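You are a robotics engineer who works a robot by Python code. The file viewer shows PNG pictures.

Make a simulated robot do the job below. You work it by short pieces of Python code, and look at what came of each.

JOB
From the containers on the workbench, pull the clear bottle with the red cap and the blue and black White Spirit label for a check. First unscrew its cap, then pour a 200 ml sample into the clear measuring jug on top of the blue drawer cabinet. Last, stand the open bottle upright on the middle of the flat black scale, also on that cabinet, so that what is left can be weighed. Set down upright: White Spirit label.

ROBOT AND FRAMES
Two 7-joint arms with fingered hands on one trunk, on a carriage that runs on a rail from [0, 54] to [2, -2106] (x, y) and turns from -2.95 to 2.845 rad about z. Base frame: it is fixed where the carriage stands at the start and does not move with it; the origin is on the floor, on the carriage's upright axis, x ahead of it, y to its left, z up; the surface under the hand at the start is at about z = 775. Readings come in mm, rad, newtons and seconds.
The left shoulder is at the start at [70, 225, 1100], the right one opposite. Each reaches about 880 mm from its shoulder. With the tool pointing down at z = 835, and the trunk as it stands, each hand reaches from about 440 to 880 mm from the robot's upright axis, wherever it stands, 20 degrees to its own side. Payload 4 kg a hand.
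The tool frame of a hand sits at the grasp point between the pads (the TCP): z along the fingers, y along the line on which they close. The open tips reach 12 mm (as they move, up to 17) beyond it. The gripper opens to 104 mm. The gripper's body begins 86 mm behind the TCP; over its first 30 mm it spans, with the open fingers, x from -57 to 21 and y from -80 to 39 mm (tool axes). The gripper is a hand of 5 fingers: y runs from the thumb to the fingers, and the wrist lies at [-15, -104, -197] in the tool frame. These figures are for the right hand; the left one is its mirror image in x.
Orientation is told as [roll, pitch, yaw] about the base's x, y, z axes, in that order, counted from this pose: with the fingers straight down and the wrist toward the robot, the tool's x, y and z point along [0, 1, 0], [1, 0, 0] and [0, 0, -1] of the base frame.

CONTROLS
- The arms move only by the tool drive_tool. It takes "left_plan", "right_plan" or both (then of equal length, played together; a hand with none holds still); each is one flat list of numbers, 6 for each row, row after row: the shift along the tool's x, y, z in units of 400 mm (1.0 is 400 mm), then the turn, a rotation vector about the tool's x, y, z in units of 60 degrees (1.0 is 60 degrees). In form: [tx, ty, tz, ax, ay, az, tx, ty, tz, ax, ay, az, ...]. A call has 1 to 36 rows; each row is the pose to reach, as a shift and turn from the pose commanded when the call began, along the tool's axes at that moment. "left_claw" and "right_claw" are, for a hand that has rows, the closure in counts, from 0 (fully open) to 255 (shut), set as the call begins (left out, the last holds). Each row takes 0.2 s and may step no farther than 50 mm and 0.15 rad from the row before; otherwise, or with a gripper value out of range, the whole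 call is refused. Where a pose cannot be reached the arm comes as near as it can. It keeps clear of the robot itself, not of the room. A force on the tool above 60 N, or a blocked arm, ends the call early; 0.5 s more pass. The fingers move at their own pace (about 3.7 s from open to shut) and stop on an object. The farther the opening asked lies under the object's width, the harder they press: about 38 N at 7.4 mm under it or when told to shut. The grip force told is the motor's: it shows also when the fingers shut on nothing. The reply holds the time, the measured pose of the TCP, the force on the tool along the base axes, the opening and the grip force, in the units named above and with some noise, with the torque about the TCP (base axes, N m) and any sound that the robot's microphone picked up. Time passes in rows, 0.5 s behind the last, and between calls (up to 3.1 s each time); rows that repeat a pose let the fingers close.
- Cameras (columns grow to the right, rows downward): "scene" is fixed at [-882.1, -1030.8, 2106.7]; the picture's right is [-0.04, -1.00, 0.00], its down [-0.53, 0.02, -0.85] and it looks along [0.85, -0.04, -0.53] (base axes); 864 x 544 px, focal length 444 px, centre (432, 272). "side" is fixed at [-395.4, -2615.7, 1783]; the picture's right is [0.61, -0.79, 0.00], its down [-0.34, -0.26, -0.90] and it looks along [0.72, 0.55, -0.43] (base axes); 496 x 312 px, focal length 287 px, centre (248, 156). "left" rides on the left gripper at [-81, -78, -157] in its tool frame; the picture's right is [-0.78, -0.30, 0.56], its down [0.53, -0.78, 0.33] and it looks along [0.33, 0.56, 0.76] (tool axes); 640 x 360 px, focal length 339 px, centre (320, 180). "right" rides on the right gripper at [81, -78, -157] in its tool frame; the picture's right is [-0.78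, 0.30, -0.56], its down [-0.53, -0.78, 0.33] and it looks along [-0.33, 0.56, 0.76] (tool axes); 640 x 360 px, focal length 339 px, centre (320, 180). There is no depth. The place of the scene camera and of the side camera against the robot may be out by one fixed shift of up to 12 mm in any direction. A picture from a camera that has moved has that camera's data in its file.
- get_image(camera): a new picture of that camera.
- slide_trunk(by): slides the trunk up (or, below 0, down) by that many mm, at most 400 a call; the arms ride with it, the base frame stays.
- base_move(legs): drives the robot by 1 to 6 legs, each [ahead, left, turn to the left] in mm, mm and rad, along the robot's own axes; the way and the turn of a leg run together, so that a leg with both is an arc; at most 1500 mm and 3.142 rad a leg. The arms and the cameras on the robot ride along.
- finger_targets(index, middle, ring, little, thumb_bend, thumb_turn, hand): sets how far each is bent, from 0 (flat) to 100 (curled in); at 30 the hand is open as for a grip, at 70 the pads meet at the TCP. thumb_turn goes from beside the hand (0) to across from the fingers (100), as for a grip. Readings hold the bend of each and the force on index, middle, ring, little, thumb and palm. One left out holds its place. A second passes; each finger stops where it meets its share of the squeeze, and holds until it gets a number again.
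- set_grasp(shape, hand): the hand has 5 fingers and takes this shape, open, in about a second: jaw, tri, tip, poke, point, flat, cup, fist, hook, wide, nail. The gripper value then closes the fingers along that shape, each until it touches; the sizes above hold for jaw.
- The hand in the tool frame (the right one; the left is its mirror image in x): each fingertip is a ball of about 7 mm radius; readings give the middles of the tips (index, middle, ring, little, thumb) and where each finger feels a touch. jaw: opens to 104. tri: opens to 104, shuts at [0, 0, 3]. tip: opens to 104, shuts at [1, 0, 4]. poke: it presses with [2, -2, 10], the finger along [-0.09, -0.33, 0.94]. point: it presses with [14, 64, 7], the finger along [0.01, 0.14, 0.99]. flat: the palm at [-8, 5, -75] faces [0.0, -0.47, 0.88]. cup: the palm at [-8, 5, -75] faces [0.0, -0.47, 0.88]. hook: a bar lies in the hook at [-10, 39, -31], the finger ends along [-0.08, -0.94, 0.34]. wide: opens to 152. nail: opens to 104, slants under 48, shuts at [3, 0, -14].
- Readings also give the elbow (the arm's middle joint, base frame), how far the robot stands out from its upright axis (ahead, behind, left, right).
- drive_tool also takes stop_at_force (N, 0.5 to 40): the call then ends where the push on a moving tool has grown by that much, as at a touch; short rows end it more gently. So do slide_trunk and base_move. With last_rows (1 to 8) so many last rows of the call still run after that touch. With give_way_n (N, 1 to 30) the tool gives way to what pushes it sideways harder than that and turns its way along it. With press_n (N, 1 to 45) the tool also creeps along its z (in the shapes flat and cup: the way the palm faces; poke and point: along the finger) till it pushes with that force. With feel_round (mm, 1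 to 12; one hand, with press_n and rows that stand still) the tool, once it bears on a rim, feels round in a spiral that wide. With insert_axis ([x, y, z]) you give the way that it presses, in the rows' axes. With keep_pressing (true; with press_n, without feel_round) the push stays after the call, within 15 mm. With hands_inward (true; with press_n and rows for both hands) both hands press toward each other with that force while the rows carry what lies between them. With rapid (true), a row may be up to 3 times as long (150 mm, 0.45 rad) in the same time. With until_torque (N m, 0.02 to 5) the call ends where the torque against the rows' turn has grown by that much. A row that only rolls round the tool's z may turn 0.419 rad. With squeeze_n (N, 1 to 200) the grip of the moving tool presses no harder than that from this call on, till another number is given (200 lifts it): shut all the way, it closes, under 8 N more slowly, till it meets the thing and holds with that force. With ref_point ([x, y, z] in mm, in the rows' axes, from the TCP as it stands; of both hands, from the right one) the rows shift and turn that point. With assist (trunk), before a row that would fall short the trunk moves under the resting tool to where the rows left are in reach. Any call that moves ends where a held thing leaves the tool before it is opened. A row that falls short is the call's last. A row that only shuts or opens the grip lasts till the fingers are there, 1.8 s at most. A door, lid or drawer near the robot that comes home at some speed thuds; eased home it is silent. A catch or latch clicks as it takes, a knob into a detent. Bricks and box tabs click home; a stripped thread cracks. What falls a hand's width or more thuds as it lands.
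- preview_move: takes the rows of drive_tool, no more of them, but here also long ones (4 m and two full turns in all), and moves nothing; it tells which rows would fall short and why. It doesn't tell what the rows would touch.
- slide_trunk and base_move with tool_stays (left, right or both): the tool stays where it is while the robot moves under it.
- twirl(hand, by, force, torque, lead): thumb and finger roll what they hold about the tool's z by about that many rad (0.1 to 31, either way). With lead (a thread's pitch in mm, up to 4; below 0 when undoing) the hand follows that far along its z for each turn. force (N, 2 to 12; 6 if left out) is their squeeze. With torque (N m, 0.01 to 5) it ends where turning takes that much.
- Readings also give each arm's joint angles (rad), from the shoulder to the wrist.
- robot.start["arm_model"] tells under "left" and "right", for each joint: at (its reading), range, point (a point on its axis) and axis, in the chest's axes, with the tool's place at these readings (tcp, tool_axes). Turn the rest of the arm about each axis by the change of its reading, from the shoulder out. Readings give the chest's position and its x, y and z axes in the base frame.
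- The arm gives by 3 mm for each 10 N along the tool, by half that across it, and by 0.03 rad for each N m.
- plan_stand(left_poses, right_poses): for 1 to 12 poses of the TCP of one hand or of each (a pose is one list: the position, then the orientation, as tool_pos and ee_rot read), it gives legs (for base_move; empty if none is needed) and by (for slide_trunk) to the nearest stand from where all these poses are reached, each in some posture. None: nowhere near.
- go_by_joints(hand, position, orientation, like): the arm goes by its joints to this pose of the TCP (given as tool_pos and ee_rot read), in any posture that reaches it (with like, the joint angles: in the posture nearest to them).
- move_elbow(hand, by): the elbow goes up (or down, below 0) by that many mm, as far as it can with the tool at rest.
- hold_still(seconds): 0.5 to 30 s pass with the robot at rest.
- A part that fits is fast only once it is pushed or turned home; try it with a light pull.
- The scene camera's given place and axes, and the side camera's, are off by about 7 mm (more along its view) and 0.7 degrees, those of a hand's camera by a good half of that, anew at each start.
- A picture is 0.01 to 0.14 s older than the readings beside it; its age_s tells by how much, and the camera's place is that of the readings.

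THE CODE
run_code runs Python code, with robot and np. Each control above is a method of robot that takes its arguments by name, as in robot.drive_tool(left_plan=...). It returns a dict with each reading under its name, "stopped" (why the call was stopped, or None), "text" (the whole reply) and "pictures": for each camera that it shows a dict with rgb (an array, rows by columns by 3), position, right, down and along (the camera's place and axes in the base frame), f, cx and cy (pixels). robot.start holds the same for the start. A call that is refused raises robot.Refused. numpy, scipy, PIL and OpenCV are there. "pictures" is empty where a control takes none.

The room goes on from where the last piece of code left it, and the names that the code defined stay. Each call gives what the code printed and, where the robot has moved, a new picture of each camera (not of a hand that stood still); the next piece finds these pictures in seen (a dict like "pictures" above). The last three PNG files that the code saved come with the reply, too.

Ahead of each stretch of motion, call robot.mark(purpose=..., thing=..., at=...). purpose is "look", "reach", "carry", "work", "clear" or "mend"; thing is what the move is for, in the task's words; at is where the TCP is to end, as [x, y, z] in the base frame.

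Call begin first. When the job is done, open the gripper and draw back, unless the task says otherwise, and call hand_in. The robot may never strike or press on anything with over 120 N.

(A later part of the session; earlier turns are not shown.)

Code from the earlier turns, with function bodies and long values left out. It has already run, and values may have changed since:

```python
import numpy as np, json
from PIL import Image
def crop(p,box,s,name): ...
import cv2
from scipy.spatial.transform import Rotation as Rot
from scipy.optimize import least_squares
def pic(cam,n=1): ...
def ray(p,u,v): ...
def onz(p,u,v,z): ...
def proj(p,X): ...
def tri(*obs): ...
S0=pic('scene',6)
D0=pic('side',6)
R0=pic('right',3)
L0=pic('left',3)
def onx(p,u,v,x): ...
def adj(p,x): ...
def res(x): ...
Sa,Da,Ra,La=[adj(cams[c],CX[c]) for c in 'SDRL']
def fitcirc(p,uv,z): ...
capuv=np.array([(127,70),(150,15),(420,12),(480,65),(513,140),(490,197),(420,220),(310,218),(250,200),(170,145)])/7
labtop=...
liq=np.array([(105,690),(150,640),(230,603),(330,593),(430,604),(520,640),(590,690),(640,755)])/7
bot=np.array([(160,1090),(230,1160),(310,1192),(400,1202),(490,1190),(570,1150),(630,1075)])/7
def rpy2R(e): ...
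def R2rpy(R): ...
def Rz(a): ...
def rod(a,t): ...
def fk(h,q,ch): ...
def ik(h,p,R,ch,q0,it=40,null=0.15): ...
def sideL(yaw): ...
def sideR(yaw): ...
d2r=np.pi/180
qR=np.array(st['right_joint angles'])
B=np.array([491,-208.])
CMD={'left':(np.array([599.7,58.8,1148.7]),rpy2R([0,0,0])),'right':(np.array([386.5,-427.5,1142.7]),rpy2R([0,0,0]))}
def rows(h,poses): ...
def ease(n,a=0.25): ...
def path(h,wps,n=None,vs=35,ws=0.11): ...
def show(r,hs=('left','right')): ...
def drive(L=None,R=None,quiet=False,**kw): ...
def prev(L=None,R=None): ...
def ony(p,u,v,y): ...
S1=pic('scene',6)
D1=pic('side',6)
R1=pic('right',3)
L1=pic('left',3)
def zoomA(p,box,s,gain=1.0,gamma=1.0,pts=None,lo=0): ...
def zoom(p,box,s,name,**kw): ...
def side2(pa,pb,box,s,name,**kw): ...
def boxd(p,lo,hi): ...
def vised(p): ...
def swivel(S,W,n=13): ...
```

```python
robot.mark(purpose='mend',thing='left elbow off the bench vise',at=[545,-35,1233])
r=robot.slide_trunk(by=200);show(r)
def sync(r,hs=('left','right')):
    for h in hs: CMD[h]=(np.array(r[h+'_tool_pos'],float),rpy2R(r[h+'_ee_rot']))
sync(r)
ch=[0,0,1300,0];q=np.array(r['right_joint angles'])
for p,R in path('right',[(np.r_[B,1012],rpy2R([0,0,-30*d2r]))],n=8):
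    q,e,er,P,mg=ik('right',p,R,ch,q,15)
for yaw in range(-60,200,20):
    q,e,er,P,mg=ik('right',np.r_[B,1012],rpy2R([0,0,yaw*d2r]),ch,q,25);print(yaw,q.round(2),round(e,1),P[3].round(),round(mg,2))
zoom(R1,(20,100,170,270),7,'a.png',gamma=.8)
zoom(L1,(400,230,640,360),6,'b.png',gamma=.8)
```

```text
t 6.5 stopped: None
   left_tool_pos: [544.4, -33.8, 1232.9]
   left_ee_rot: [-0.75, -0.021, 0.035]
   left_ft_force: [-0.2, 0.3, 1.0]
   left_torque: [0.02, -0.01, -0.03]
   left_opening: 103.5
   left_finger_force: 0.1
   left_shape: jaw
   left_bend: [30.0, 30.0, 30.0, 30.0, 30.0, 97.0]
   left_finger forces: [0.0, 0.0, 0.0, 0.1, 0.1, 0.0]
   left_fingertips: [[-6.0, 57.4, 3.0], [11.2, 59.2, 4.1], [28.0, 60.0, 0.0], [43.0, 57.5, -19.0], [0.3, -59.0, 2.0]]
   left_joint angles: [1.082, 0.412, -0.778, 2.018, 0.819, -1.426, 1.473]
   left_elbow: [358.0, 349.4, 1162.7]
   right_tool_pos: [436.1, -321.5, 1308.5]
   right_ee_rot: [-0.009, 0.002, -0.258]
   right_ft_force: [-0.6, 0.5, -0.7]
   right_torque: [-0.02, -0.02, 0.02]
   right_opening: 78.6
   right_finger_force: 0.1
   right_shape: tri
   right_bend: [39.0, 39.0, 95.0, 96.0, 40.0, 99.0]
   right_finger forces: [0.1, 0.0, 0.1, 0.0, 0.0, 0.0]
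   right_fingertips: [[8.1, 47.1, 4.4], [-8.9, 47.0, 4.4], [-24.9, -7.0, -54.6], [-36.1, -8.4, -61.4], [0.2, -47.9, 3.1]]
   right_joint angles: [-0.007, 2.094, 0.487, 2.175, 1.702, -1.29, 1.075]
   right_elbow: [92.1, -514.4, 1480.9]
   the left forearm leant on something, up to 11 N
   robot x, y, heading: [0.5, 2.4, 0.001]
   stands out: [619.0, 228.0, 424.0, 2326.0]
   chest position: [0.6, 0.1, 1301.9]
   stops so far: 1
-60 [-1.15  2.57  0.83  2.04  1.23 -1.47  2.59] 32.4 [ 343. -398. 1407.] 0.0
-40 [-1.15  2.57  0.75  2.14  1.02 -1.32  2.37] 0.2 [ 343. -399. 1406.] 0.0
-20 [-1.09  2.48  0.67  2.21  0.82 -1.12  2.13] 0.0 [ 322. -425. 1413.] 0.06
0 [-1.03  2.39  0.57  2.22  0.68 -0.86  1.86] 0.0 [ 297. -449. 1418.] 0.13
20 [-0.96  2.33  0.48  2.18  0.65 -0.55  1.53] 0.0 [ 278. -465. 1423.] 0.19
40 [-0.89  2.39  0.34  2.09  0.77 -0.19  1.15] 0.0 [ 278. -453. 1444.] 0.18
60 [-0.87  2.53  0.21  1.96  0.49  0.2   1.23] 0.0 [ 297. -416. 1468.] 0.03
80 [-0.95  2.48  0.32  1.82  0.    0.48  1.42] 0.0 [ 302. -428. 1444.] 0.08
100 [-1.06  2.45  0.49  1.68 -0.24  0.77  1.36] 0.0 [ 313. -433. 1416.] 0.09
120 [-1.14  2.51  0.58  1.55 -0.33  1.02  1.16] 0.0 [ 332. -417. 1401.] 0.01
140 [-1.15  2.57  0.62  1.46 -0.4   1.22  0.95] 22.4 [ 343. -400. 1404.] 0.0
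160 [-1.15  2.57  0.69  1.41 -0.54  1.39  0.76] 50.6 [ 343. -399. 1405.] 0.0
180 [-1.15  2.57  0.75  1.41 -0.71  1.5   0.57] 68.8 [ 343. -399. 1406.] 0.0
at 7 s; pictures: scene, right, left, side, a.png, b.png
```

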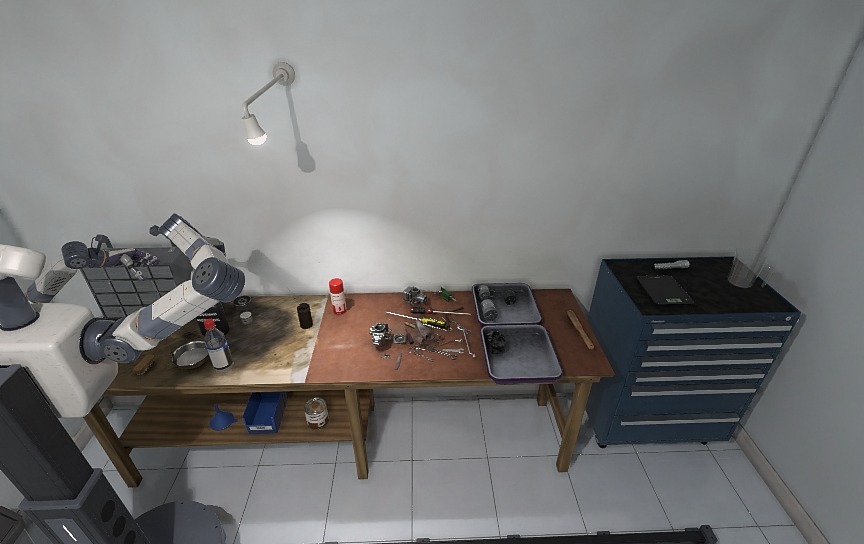

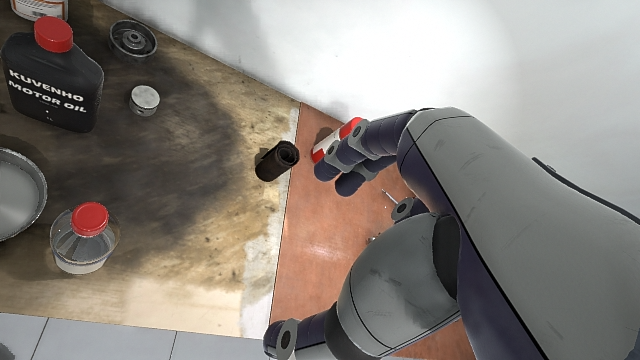

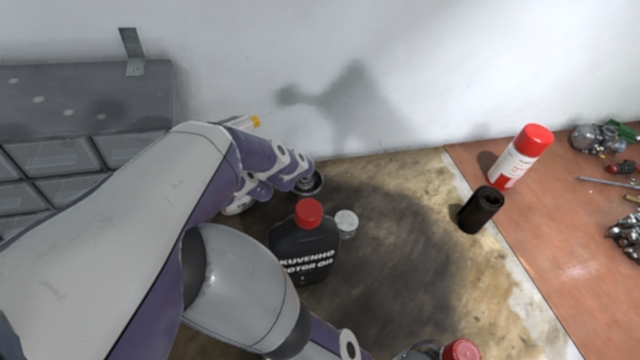

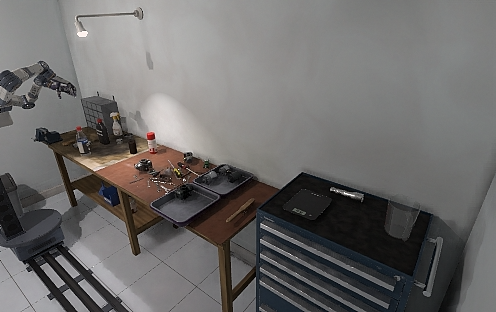

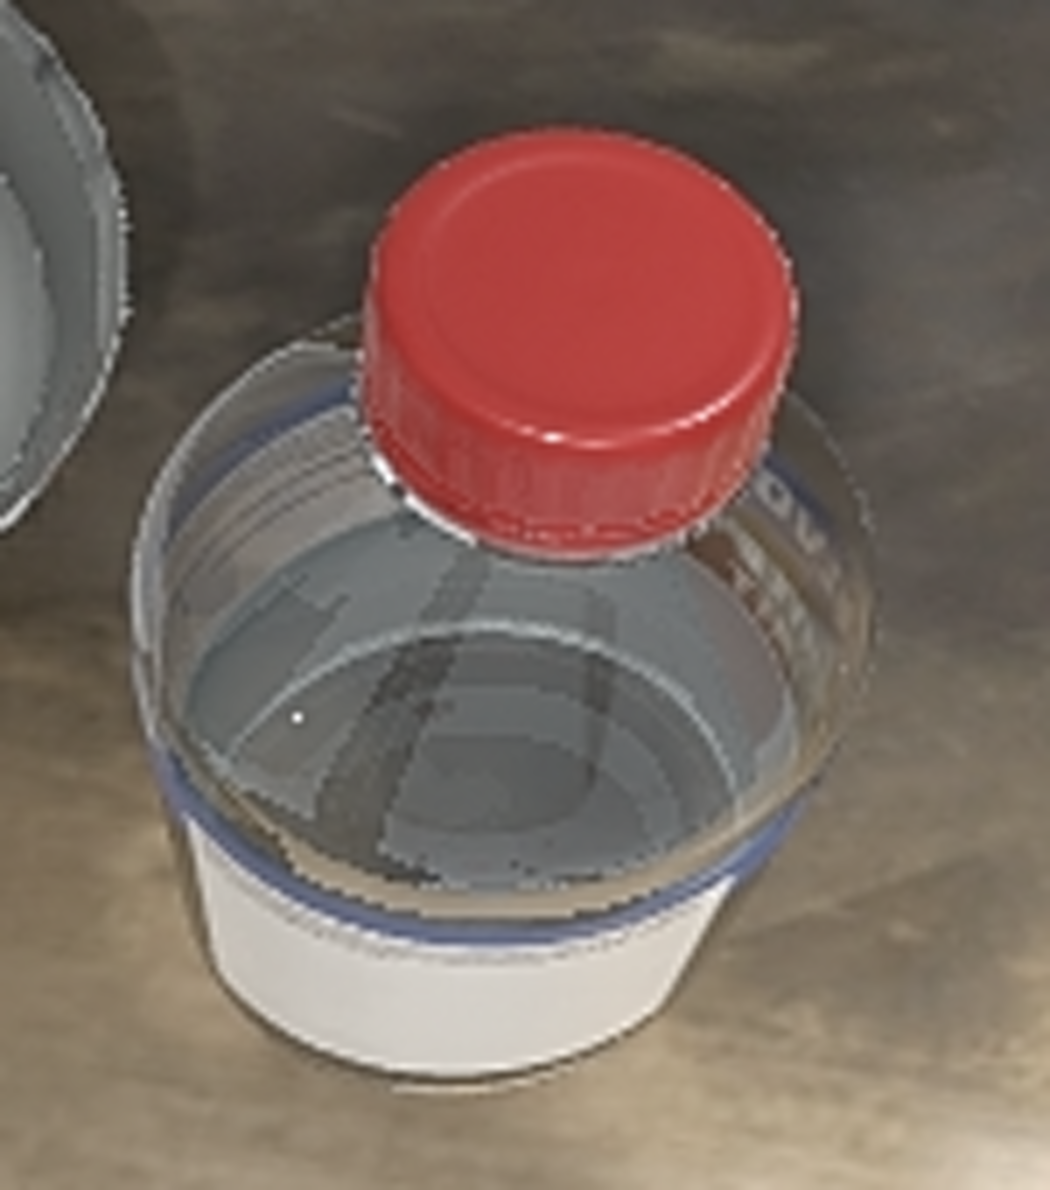

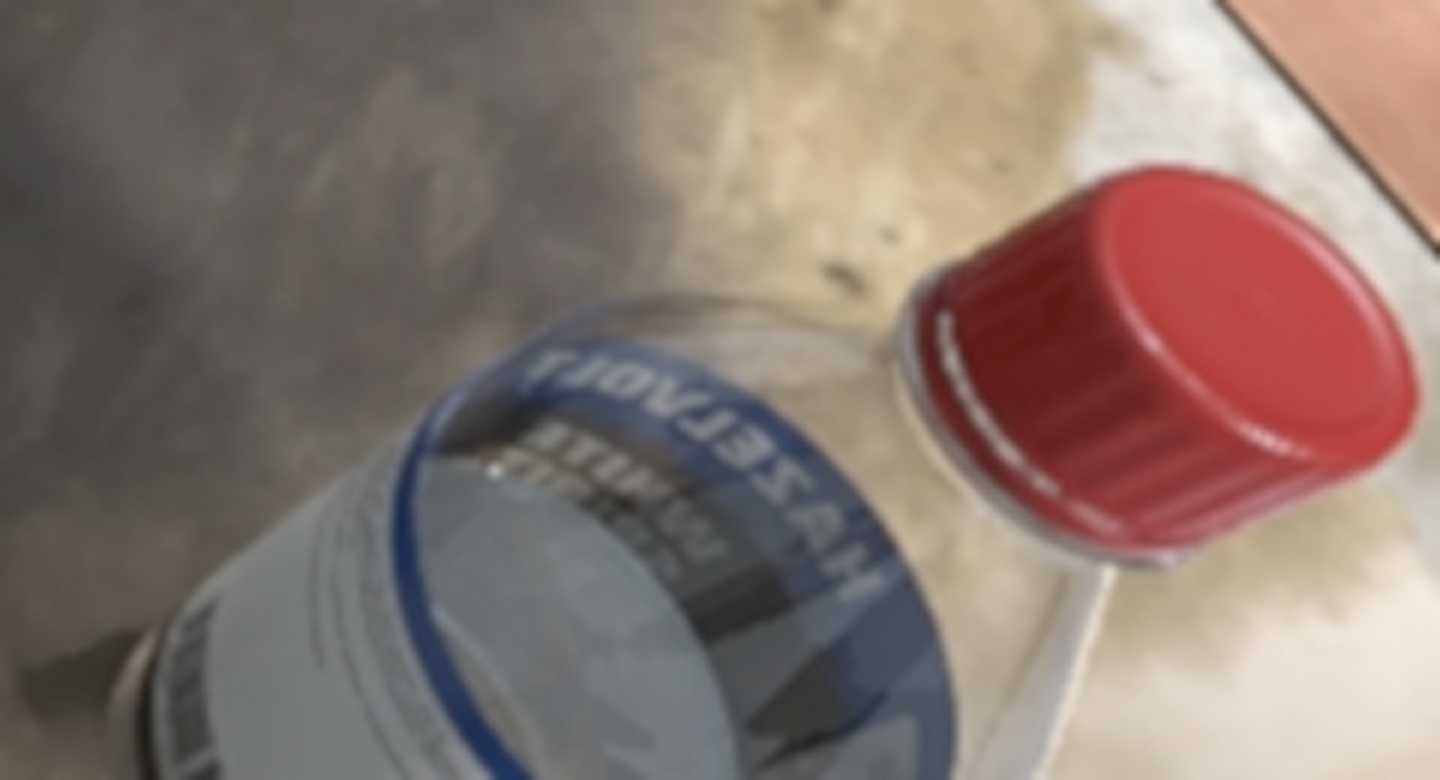

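```python
def pic(cam,n=1):
    ps=[robot.get_image(camera=cam)['pictures'][cam] for i in range(n)]
    p=dict(ps[-1]); p['f32']=np.mean([q['rgb'].astype(float) for q in ps],0); p['rgb']=np.clip(p['f32']+.5,0,255).astype(np.uint8)
    for k in('position','right','down','along'):p[k]=np.mean([q[k] for q in ps],0)
    p['sd']=np.std([q['position'] for q in ps],0);p['cam']=cam
    return p
R2=pic('right',3);L2=pic('left',3);print(R2['sd'])
V={'R0':R0,'R1':R1,'R2':R2,'L0':L0,'L1':L1,'L2':L2}
def adjh(p,x):
    M=np.c_[p['right'],p['down'],p['along']];q=dict(p);q['position']=p['position']+M@x[:3];M2=M@Rot.from_rotvec(x[3:6]).as_matrix()
    q['right'],q['down'],q['along']=M2.T;return q
def handmask(c):
    m=np.ones((360,640),np.uint8);poly=np.array([(255,360),(258,318),(325,295),(335,255),(385,205),(335,200),(308,175),(330,135),(365,115),(450,100),(640,205),(640,360)])
    if c=='L':poly=np.c_[640-poly[:,0],poly[:,1]]
    cv2.fillPoly(m,[poly.astype(np.int32)],0);return cv2.erode(m,np.ones((15,15),np.uint8))
gx,gy=np.meshgrid(np.arange(395,985,1.0),np.arange(-560,100,1.0));G=np.stack([gx,gy,np.full_like(gx,778)],-1)
def rect(k):
    p=V[k];uv=proj(p,G).astype(np.float32)-.5
    g=cv2.remap(np.log(p['f32'].mean(2)+5).astype(np.float32),uv[...,0],uv[...,1],cv2.INTER_LINEAR)
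    m=cv2.remap(handmask(k[0]),uv[...,0],uv[...,1],cv2.INTER_NEAREST)
    return cv2.GaussianBlur(g,(0,0),2)-cv2.GaussianBlur(g,(0,0),9),m
RC={k:rect(k) for k in V};tracks=[]
for i in range(45,G.shape[0]-45,35):
  for j in range(45,G.shape[1]-45,35):
    ok=[k for k in V if RC[k][1][i-36:i+37,j-36:j+37].all()]
    if len(ok)<2:continue
    T=RC[ok[0]][0][i-25:i+26,j-25:j+26];t={ok[0]:proj(V[ok[0]],G[i,j])}
    for k in ok[1:]:
        c=cv2.matchTemplate(RC[k][0][i-45:i+46,j-45:j+46],T,cv2.TM_CCOEFF_NORMED);a,b=np.unravel_index(c.argmax(),c.shape)
        if c[a,b]>.85 and 0<a<40 and 0<b<40 and T.std()<.06:
            da=.5*(c[a-1,b]-c[a+1,b])/(c[a-1,b]-2*c[a,b]+c[a+1,b]);db=.5*(c[a,b-1]-c[a,b+1])/(c[a,b-1]-2*c[a,b]+c[a,b+1])
            t[k]=proj(V[k],G[i,j]+[b+db-20,a+da-20,0])
    if len(t)>1:tracks.append((G[i,j].copy(),t,True))
print(len(tracks),sum(len(t[1]) for t in tracks))
man={'cap':{'R0':(46,14.3),'R1':(20+582/7,100+281/7),'R2':(90,215.7),'L1':(400+1258/6,230+308/6)},
'oil':{'L0':(499.5,87.5),'R2':(53.5,28),'L1':(326,93),'L2':(309,207.5)},
'pis':{'L0':(570.5,73.5),'R0':(183,10),'R1':(167,30.5),'R2':(145,97),'L2':(346,220)},
'j1':{'R0':(351.5,79.5),'R1':(344,60),'R2':(301,102),'L1':(476,85),'L2':(443.5,146)}}
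for n,t in man.items():tracks.append((tri(*[(V[k],*uv) for k,uv in t.items()])[0],t,False))
def res(x):
    C={k:adjh(V[k],x[:6] if k[0]=='R' else x[6:12]) for k in V};r=[]
    global XS;XS=[]
    for X,t,pl in tracks:
        if pl:X=np.mean([onz(C[k],*uv,x[12]) for k,uv in t.items()],0)
        else:X=tri(*[(C[k],*uv) for k,uv in t.items()])[0]
        XS.append(X)
        for k,uv in t.items():r+=list((proj(C[k],X)-uv)/(1.2 if pl else .7))
    r+=list(x[:3]/3)+list(x[6:9]/3)+list(x[3:6]/.005)+list(x[9:12]/.005)
    return np.array(r)
s=least_squares(res,np.r_[np.zeros(12),778],x_scale=[1,1,1,.002,.002,.002]*2+[1],loss='soft_l1');res(s.x)
print(s.cost,len(s.fun),np.median(np.abs(s.fun)),s.x,np.sqrt(np.diag(np.linalg.inv(s.jac.T@s.jac))));print(XS[-4:])
HX={'right':s.x[:6],'left':s.x[6:12]}
print('raw',tracks[-4][0])
Ra=adjh(R0,HX['right'])
for n,uv,zs in(('cap',capuv,(1010,1020)),('label top',labtop,(900,910)),('liq',liq,(850,860)),('bot',bot,(775,780))):
    for z in zs: print(n,z,fitcirc(Ra,uv,z))
```

```text
[0. 0. 0.]
102 418
20.149610270242036 884 0.08482551790666075 [ -3.047   1.678  10.41   -0.006   0.007   0.002   2.283   0.382   4.739   0.002  -0.004  -0.007 771.21 ] [2.162 1.74  1.465 0.002 0.002 0.003 2.402 1.777 1.319 0.001 0.003 0.003 1.853]
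[array([ 491.706, -208.251, 1017.302]), array([718.04 , -92.033, 998.481]), array([ 796.693, -209.778,  806.721]), array([ 997.144, -565.332,  774.062])]
raw [ 489.507 -201.801 1024.403]
cap 1010 (array([ 497.056, -205.104]), np.float64(16.7), np.float64(0.33))
cap 1020 (array([ 490.389, -210.24 ]), np.float64(16.1), np.float64(0.32))
label top 900 (array([ 497.457, -205.558]), np.float64(39.1), np.float64(0.28))
label top 910 (array([ 492.666, -209.229]), np.float64(38.1), np.float64(0.27))
liq 850 (array([ 496.353, -206.305]), np.float64(36.9), np.float64(0.25))
liq 860 (array([ 492.133, -209.54 ]), np.float64(36.1), np.float64(0.25))
bot 775 (array([ 491.33 , -210.377]), np.float64(37.0), np.float64(0.21))
bot 780 (array([ 489.577, -211.719]), np.float64(36.6), np.float64(0.21))
at 7 s; pictures: none, as the robot has not moved
```

```python
ks=list(V)
def und(uv,f,k1):
    d=(np.array(uv)-[320,180])/339.2;return d*(1+f)*(1+k1*(d@d))*339.2+[320,180]
def res2(x,sf):
    C={k:adjh(adjh(V[k],x[:6] if k[0]=='R' else x[6:12]),x[17+6*i:23+6*i]) for i,k in enumerate(ks)};r=[]
    global XS;XS=[]
    for X,t,pl in tracks[:-4:2]+tracks[-4:]:
        t={k:und(uv,*(x[13:15] if k[0]=='R' else x[15:17])) for k,uv in t.items()}
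        if pl:X=np.mean([onz(C[k],*uv,x[12]) for k,uv in t.items()],0)
        else:X=tri(*[(C[k],*uv) for k,uv in t.items()])[0]
        XS.append(X)
        for k,uv in t.items():r+=list((proj(C[k],X)-uv)/(.2 if pl else .5))
    r+=list(x[:3]/3)+list(x[6:9]/3)+list(x[3:6]/.005)+list(x[9:12]/.005)+list(x[13:17]/sf)+list((x[17:].reshape(-1,6)/[.5,.5,.5,.0015,.0015,.0015]).ravel())
    return np.array(r)
for sf in(1e-5,.02):
    s=least_squares(res2,np.r_[np.zeros(12),775,np.zeros(40)],x_scale=[1,1,1,.002,.002,.002]*2+[1]+[.003]*4+[1,1,1,.002,.002,.002]*6,loss='soft_l1',args=(sf,),max_nfev=25);res2(s.x,sf)
    print(s.cost,len(s.fun),s.x[:17],np.sqrt(np.diag(np.linalg.inv(s.jac.T@s.jac)))[:17]);print(XS[-4:])
    if sf<1e-3:HX={'right':s.x[:6],'left':s.x[6:12]}
B=np.array([491.5,-208.])
RL=sideL(-76*d2r);gL=np.r_[B,893]+RL[:,2]*20
L=path('left',[(gL-RL[:,2]*105+[0,0,110],RL),(gL-RL[:,2]*85+[0,0,8],RL)],n=20)
Rr=path('right',[(np.r_[B,1065],rpy2R([0,0,-25*d2r]))],n=20)
print(prev(L,Rr))
Rt=path('right',[(np.r_[B,1010],rpy2R([0,0,-25*d2r]))])+[(np.r_[B,1010],rpy2R([0,0,a*d2r])) for a in range(-10,171,15)]
print(len(Rt),prev(R=Rt))
```

```text
56.66602652328094 500 [ -1.809   1.605   9.726  -0.008   0.003   0.003   0.689  -0.157   3.425  -0.002  -0.002  -0.006 771.676  -0.      0.      0.      0.   ] [2.097 2.093 2.385 0.002 0.002 0.003 2.064 2.045 2.156 0.002 0.003 0.003 2.649 0.    0.    0.    0.   ]
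[array([ 490.912, -207.799, 1018.099]), array([717.795, -91.132, 998.254]), array([ 795.167, -208.677,  807.025]), array([ 994.698, -563.816,  773.551])]
55.60982623285568 500 [ -1.502   1.7     7.161  -0.007   0.003   0.003   0.94    0.062   3.653  -0.001  -0.002  -0.006 772.493  -0.004  -0.001  -0.      0.001] [2.103 2.144 3.242 0.003 0.003 0.003 2.081 2.069 2.496 0.002 0.003 0.003 2.837 0.004 0.004 0.004 0.002]
[array([ 490.599, -207.317, 1018.814]), array([717.085, -91.133, 999.188]), array([ 794.762, -208.773,  807.905]), array([ 993.857, -563.443,  774.469])]
every row is in reach
left fingertips at the last pose, as now bent (base frame): [[533.0, -134.0, 908.0], [535.0, -135.0, 891.0], [535.0, -131.0, 874.0], [527.0, -113.0, 859.0], [420.0, -161.0, 902.0]]
right fingertips at the last pose, as now bent (base frame): [[537.0, -218.0, 1062.0], [530.0, -234.0, 1062.0], [474.0, -226.0, 1121.0], [468.0, -236.0, 1128.0], [447.0, -186.0, 1064.0]]
26 right hand would fall short: row 24, 25, 26 (row 24: joint 1, 2 at its end (1 is at the shoulder); short by 1.0 mm and 0.192 rad; another posture of the arm reaches the last pose; with assist the robot looks for a place from which the rows are in reach)
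right fingertips at the last pose, as now bent (base frame): [[443.0, -206.0, 1007.0], [446.0, -189.0, 1008.0], [502.0, -183.0, 1067.0], [505.0, -172.0, 1074.0], [538.0, -214.0, 1008.0]]
at 7 s; pictures: scene, side
```

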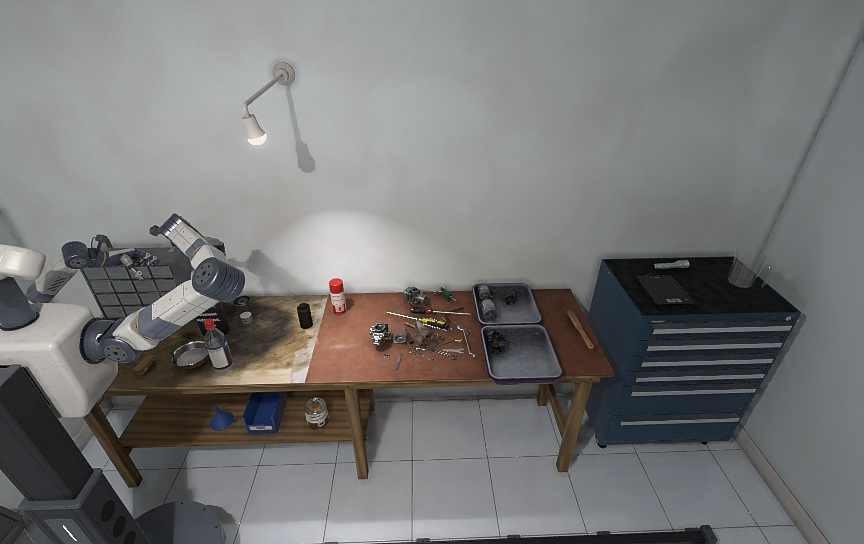

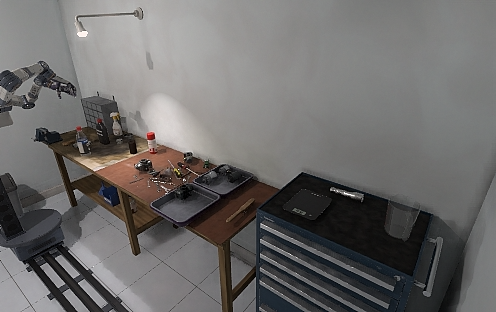

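```python
B=np.array([491.,-207.7]);gL=np.r_[B,893]+RL[:,2]*20
robot.mark(purpose='reach',thing='White Spirit bottle and its red cap',at=[float(v) for v in gL])
L=path('left',[(gL-RL[:,2]*105+[0,0,110],RL),(gL-RL[:,2]*85+[0,0,6],RL)],n=18)
Rr=path('right',[(np.r_[B,1055],rpy2R([0,0,-25*d2r]))],n=18)
r=drive(L,Rr)
R3=pic('right',3);L3=pic('left',3)
def circ(c,r,z,n=60):
    t=np.linspace(0,2*np.pi,n,endpoint=False);return np.c_[c[0]+r*np.cos(t),c[1]+r*np.sin(t),np.full(n,z)]
def A(p):return adjh(p,HX[p['cam']])
M=np.vstack([circ(B,16.3,1018),circ(B,38.2,911),circ(B,36.3,861),circ(B,37,775)])
zoom(R3,(120,140,400,360),5,'a.png',pts=proj(A(R3),M),gamma=.8)
zoom(L3,(280,0,640,360),3,'b.png',pts=proj(A(L3),M),gamma=.8)
```

```text
t 10.4 stopped: None
   left_tool_pos: [477.0, -144.2, 899.4]
   left_ee_rot: [-1.572, -0.002, 0.236]
   left_ft_force: [-0.1, -0.3, -0.5]
   left_torque: [-0.01, -0.01, 0.01]
   left_opening: 103.5
   left_finger_force: 0.0
   left_shape: jaw
   left_bend: [30.0, 30.0, 30.0, 30.0, 30.0, 97.0]
   left_finger forces: [0.0, 0.1, 0.0, 0.0, 0.0, 0.0]
   left_fingertips: [[-6.0, 57.4, 3.0], [11.2, 59.2, 4.1], [28.0, 60.0, 0.0], [43.0, 57.5, -19.0], [0.3, -59.0, 2.0]]
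   left_joint angles: [-0.019, -0.009, -0.639, 1.403, -0.265, 0.185, 1.813]
   left_elbow: [78.3, 207.9, 958.5]
   right_tool_pos: [490.4, -205.9, 1056.7]
   right_ee_rot: [0.001, 0.002, -0.433]
   right_ft_force: [-0.3, -0.1, -0.4]
   right_torque: [-0.01, 0.01, 0.0]
   right_opening: 78.6
   right_finger_force: 0.1
   right_shape: tri
   right_bend: [39.0, 39.0, 95.0, 96.0, 40.0, 99.0]
   right_finger forces: [0.0, 0.0, 0.1, 0.1, 0.1, 0.1]
   right_fingertips: [[8.1, 47.1, 4.4], [-8.9, 47.0, 4.4], [-24.9, -7.0, -54.6], [-36.4, -8.8, -61.1], [0.2, -47.9, 3.1]]
   right_joint angles: [-0.979, 2.478, 0.709, 2.232, 0.998, -1.176, 2.114]
   right_elbow: [308.0, -423.1, 1443.1]
   left joints allow a turn about the tool's z of: [0.698, -3.491]
   right joints allow a turn about the tool's z of: [0.524, -1.222]
   robot x, y, heading: [0.5, 2.4, 0.001]
   stands out: [557.0, 228.0, 289.0, 2326.0]
   chest position: [0.9, -0.1, 1301.5]
   stops so far: 1
at 10 s; pictures: scene, right, left, side, a.png, b.png
```

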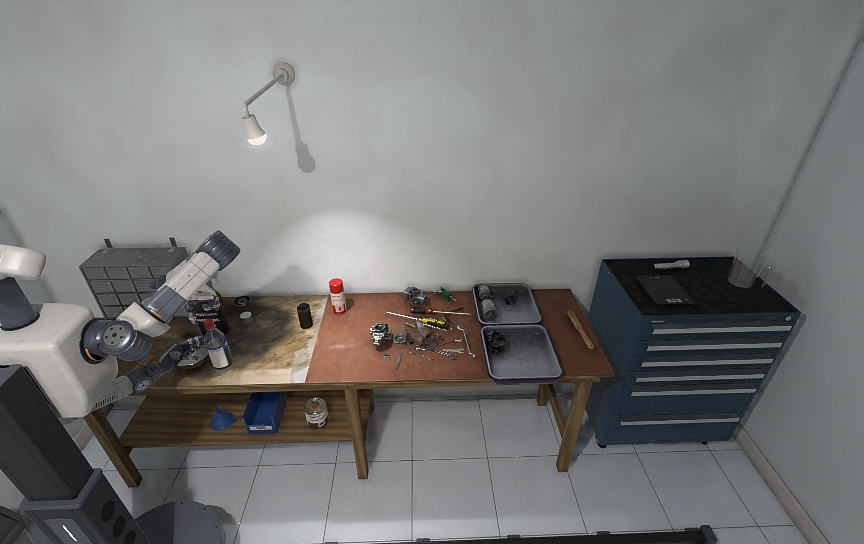

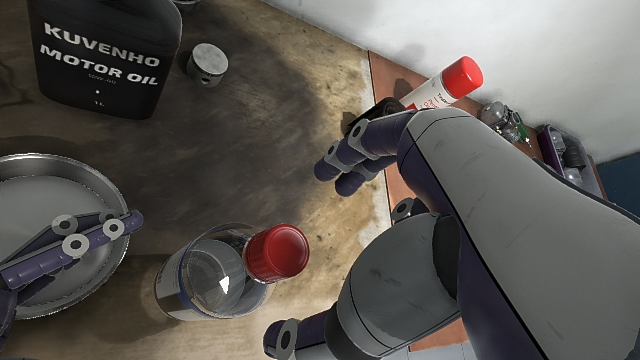

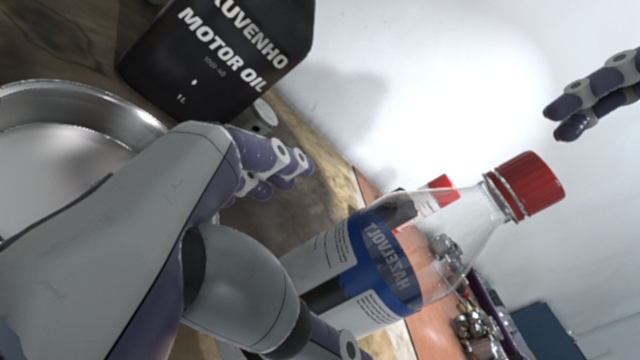

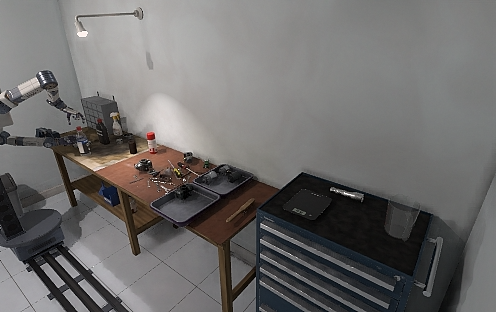

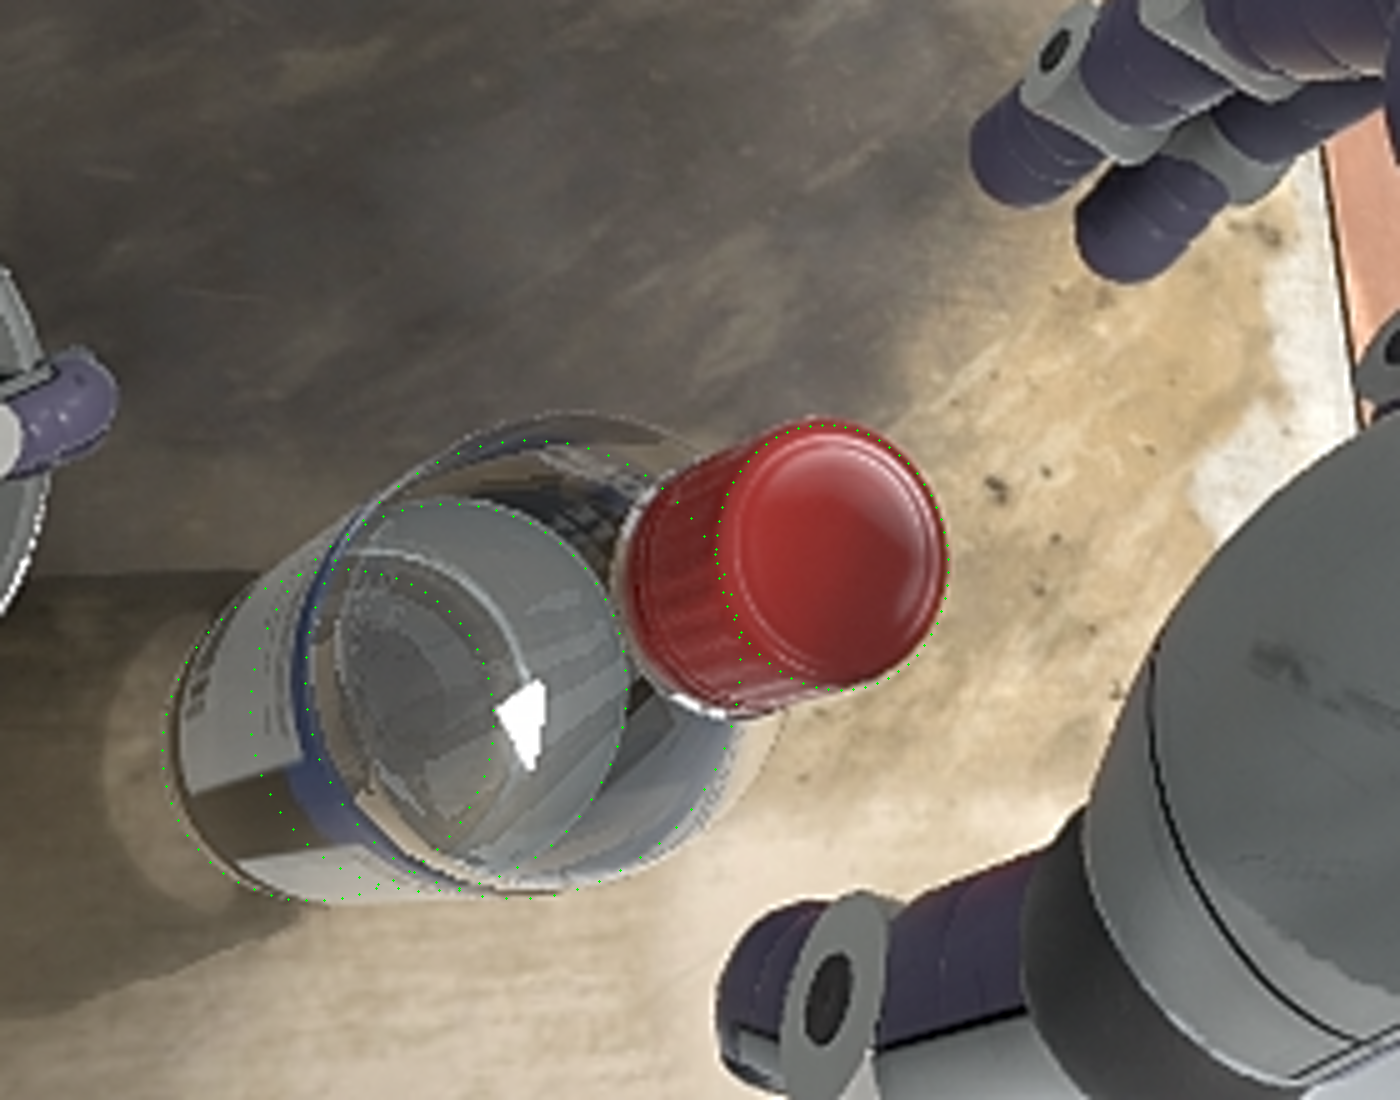

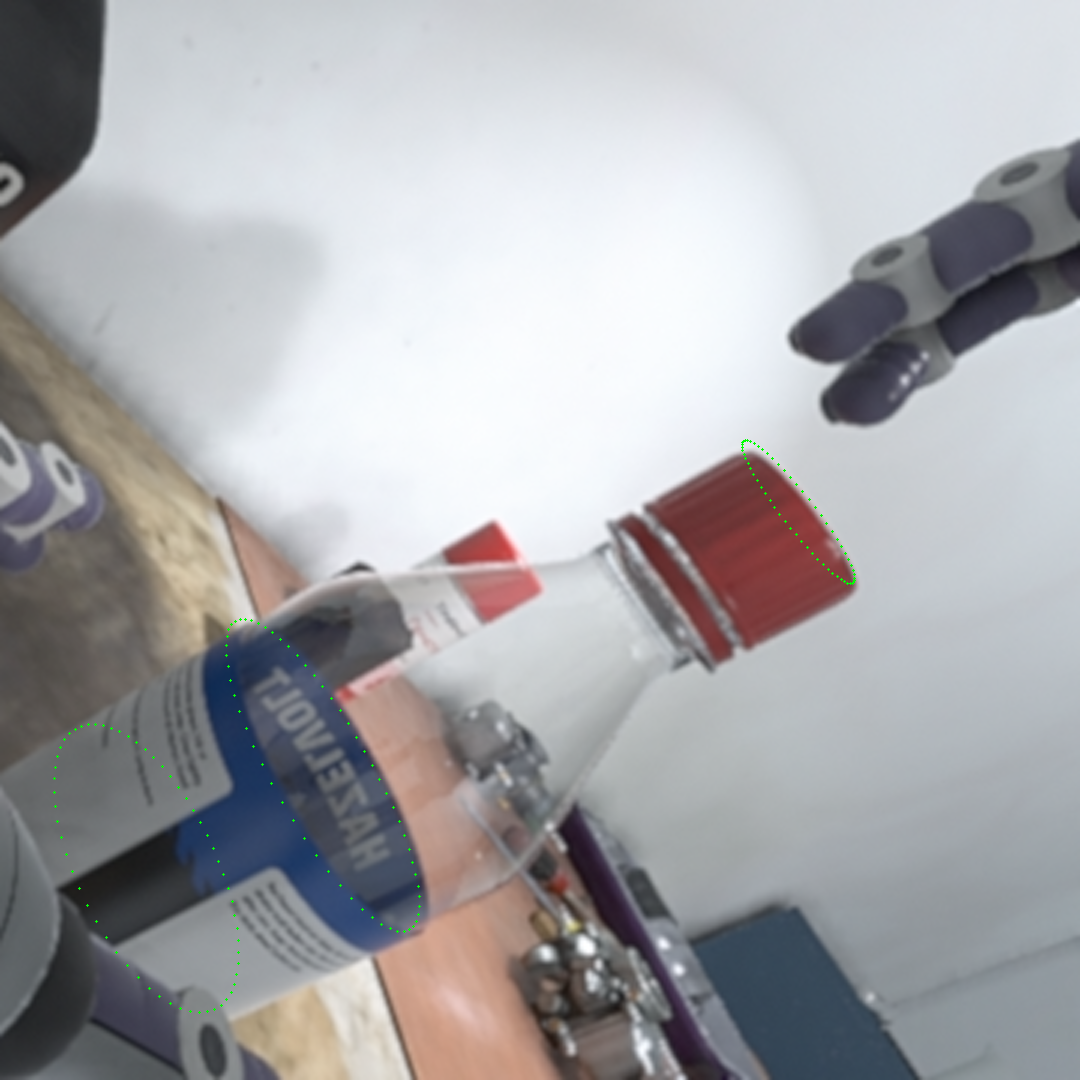

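```python
def rz(p,u,v,c):
    o,d=ray(p,u,v);t=((c-o[:2])@d[:2])/(d[:2]@d[:2]);X=o+t*d;return round(float(np.linalg.norm(X[:2]-c)),1),round(float(X[2]),1)
for S_ in([(0,775),(100,718),(225,640),(265,615),(300,587),(340,573),(400,567),(470,566),(540,565),(575,560),(600,550),(645,505),(750,452)],[(240,1015),(330,970),(425,922),(480,895),(530,865),(570,810),(600,760),(640,700),(660,677),(680,665),(748,647),(856,588)]):
    print([rz(A(L3),280+u/3,v/3,B) for u,v in S_])
pl=np.array(r['left_tool_pos']);Rl=rpy2R(r['left_ee_rot'])
for n,u,v,z in(('tip',135,219,905),('dip',113,228,913),('pip',75,243,914),('prox',5,277,906)):print(n,Rl.T@(onz(A(R3),u,v,z)-pl))
for n,u,v,z in(('tip',306,167,905),('dip',300,160,913),('pip',281,151,914),('thumb ip',351,348,908)):print(n,Rl.T@(onz(A(L3),u,v,z)-pl))
pr=np.array(r['right_tool_pos']);Rr_=rpy2R(r['right_ee_rot']);T=pr+np.array(r['right_fingertips'])@Rr_.T
print((proj(A(R3),T)-[120,140])*5,(proj(R3,T)-[120,140])*5,(proj(A(L3),T)-[280,0])*3)
```

```text
[(36.3, 835.6), (35.4, 868.2), (35.8, 906.3), (35.9, 917.7), (37.2, 928.2), (35.2, 937.5), (29.5, 949.2), (22.1, 961.7), (15.0, 973.6), (12.4, 979.9), (11.6, 985.0), (15.0, 996.9), (13.9, 1017.7)]
[(39.5, 866.8), (38.8, 891.0), (38.0, 915.0), (37.8, 928.0), (36.6, 940.0), (30.5, 952.3), (24.5, 962.5), (17.8, 975.2), (15.6, 980.7), (15.3, 985.1), (18.0, 997.0), (17.2, 1017.9)]
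tip [-5.485 56.673  1.486]
dip [-13.518  50.149 -14.923]
pip [-14.56   42.993 -38.588]
prox [ -6.633  29.369 -76.117]
tip [-5.496 51.452  1.024]
dip [-13.543  40.726 -20.04 ]
pip [-14.575  36.271 -39.287]
thumb ip [ -8.741 -57.095 -21.882]
[[1039.366  133.36 ]
 [1143.94   207.555]
 [1564.904  583.148]
 [1718.293  653.075]
 [ 826.033  962.45 ]] [[1028.297  161.327]
 [1128.565  232.131]
 [1513.797  590.892]
 [1657.053  656.97 ]
 [ 820.051  947.939]] [[ 831.243  316.18 ]
 [ 864.783  377.246]
 [1469.988  327.351]
 [1552.301  363.005]
 [1229.144  497.059]]
at 10 s; pictures: none, as the robot has not moved
```

```python
V['R3']=R3;V['L3']=L3;ks=list(V)
TL=pl+np.array(r['left_fingertips'])@Rl.T
known=[('R3',T[0],(120+1024/5,140+152/5),.7),('R3',T[1],(120+1130/5,140+228/5),.7),('L3',T[0],(280+825/3,333/3),1.5),('L3',T[1],(280+858/3,397/3),1.5),('R3',TL[0],(120+75/5,140+395/5),1.2),('L3',TL[0],(304,166),1.)]
man['cap']['R3']=(120+834/5,140+552/5);man['cap']['L3']=(280+803/3,519/3)
man['pis']['R3']=(210,58);man['j1']['R3']=(369,50);man['j1']['L3']=(280+217/3,497/3)
def res3(x,sf):
    C={k:adjh(adjh(V[k],x[:6] if k[0]=='R' else x[6:12]),x[17+6*i:23+6*i]) for i,k in enumerate(ks)}
    e=[(proj(C[k],X)-und(uv,*(x[13:15] if k[0]=='R' else x[15:17])))/sg for k,X,uv,sg in known]
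    return np.r_[res2(x,sf),np.ravel(e)]
for sf in(1e-5,.02):
    s=least_squares(res3,np.r_[np.zeros(12),775,np.zeros(52)],x_scale=[1,1,1,.002,.002,.002]*2+[1]+[.003]*4+[1,1,1,.002,.002,.002]*8,loss='soft_l1',args=(sf,),max_nfev=20);res3(s.x,sf)
    print(s.cost,len(s.fun),s.x[:17],s.fun[-12:]);print(XS[-4:])
    if sf<1e-3:HX={'right':s.x[:6],'left':s.x[6:12]}
```

```text
63.95062699267769 534 [  0.264  -0.933   9.685  -0.007   0.002   0.001   1.5    -3.342   3.275  -0.002  -0.003  -0.008 775.231  -0.      0.      0.      0.   ] [-0.28  -0.235 -0.59  -0.82   0.649  0.215  0.772 -0.493 -0.333  0.652  0.762  0.365]
[array([ 492.902, -208.305, 1020.965]), array([ 719.01 ,  -91.818, 1001.292]), array([ 796.475, -208.731,  810.569]), array([ 994.624, -562.13 ,  778.362])]
62.73292433857881 534 [  0.392  -0.6     8.207  -0.006   0.002   0.001   1.856  -3.003   3.608  -0.001  -0.003  -0.008 775.3    -0.004  -0.     -0.001   0.001] [-0.27  -0.202 -0.645 -0.822  0.678  0.205  0.816 -0.473 -0.148  0.712  0.33   0.321]
[array([ 492.814, -208.134, 1021.006]), array([ 718.592,  -91.829, 1001.605]), array([ 796.552, -208.777,  810.679]), array([ 994.466, -561.562,  778.59 ])]
at 10 s; pictures: none, as the robot has not moved
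```

```python
B=np.array([492.6,-208.2]);gL=np.r_[B,890]+RL[:,2]*14+RL[:,1]*1.0
robot.mark(purpose='reach',thing='White Spirit bottle',at=[float(v) for v in gL])
L=path('left',[(gL,RL)],n=7);L+=[L[-1]]*3
Rr=path('right',[(np.r_[B,1012.5],rpy2R([0,0,-25*d2r]))],n=10)
r=drive(L,Rr)
R4=pic('right',2);L4=pic('left',2)
if max(r['left_finger forces'])<.6 and not r['stopped']:
    r=drive([CMD['left']]*3,left_claw=255,squeeze_n=30)
R5=pic('right',2);L5=pic('left',2)
M=np.vstack([circ(B,16,1020.5),circ(B,37.6,913)])
Image.fromarray(np.vstack([np.hstack([zoomA(p,(0,0,640,360),1.3,pts=proj(A(p),M),gamma=.8) for p in pp]) for pp in((R4,L4),(R5,L5))])).save('a.png')
```

```text
t 14.6 stopped: None
   left_tool_pos: [497.5, -221.0, 891.2]
   left_ee_rot: [-1.572, -0.002, 0.236]
   left_ft_force: [-0.4, 0.9, 0.0]
   left_torque: [0.03, -0.03, -0.01]
   left_opening: 103.5
   left_finger_force: 0.0
   left_shape: jaw
   left_bend: [30.0, 30.0, 30.0, 30.0, 30.0, 97.0]
   left_finger forces: [0.0, 0.0, 0.0, 0.0, 0.0, 0.0]
   left_fingertips: [[-6.0, 57.4, 3.0], [11.2, 59.2, 4.1], [28.0, 60.0, 0.0], [43.0, 57.5, -19.0], [0.3, -59.0, 2.0]]
   left_joint angles: [0.403, 0.01, -1.262, 1.121, 1.382, 0.515, 0.661]
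   left_elbow: [212.5, 207.6, 991.1]
   right_tool_pos: [493.0, -205.6, 1013.4]
   right_ee_rot: [0.001, 0.002, -0.433]
   right_ft_force: [0.0, -0.2, -1.2]
   right_torque: [0.0, -0.02, 0.0]
   right_opening: 78.6
   right_finger_force: 0.1
   right_shape: tri
   right_bend: [39.0, 39.0, 95.0, 96.0, 40.0, 99.0]
   right_finger forces: [0.1, 0.1, 0.1, 0.0, 0.1, 0.0]
   right_fingertips: [[8.1, 47.1, 4.4], [-8.9, 47.0, 4.4], [-24.9, -7.0, -54.6], [-36.4, -8.8, -61.1], [0.2, -47.9, 3.1]]
   right_joint angles: [-1.098, 2.51, 0.682, 2.196, 0.876, -1.164, 2.199]
   right_elbow: [327.1, -413.6, 1416.7]
   left joints allow a turn about the tool's z of: [0.698, -0.175]
   right joints allow a turn about the tool's z of: [0.175, -2.618]
   robot x, y, heading: [0.5, 2.4, 0.001]
   stands out: [569.0, 228.0, 286.0, 2326.0]
   chest position: [-0.6, -0.4, 1300.2]
   stops so far: 1
t 17.1 stopped: None
   left_tool_pos: [497.7, -220.9, 891.4]
   left_ee_rot: [-1.57, -0.007, 0.237]
   left_ft_force: [0.5, -0.3, 0.1]
   left_mean force: [0.56, -0.11, 0.24]
   left_torque: [0.07, -0.19, 0.0]
   left_opening: 52.4
   left_finger_force: 29.8
   left_shape: jaw
   left_bend: [49.0, 49.0, 48.0, 46.0, 53.0, 99.0]
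   left_finger forces: [14.8, 8.1, 3.9, 3.1, 29.8, 0.0]
   left_fingertips: [[-6.2, 35.5, 3.8], [10.9, 35.3, 3.7], [27.8, 35.9, 0.1], [42.9, 39.9, -11.6], [-0.9, -36.7, 2.7]]
   left_touch: [[-5.7, 31.5, -0.2], [10.3, 31.0, 1.8], [27.4, 31.7, -0.8], [44.3, 31.9, -29.6], [-1.1, -33.6, 1.8]]
   left_joint angles: [0.407, 0.01, -1.264, 1.119, 1.377, 0.518, 0.663]
   left_elbow: [209.3, 209.4, 993.0]
   left joints allow a turn about the tool's z of: [0.698, -0.175]
   robot x, y, heading: [0.5, 2.4, 0.001]
   stands out: [558.0, 228.0, 286.0, 2326.0]
   chest position: [-0.5, -0.4, 1300.2]
   stops so far: 1
at 17 s; pictures: scene, right, left, side, a.png
```

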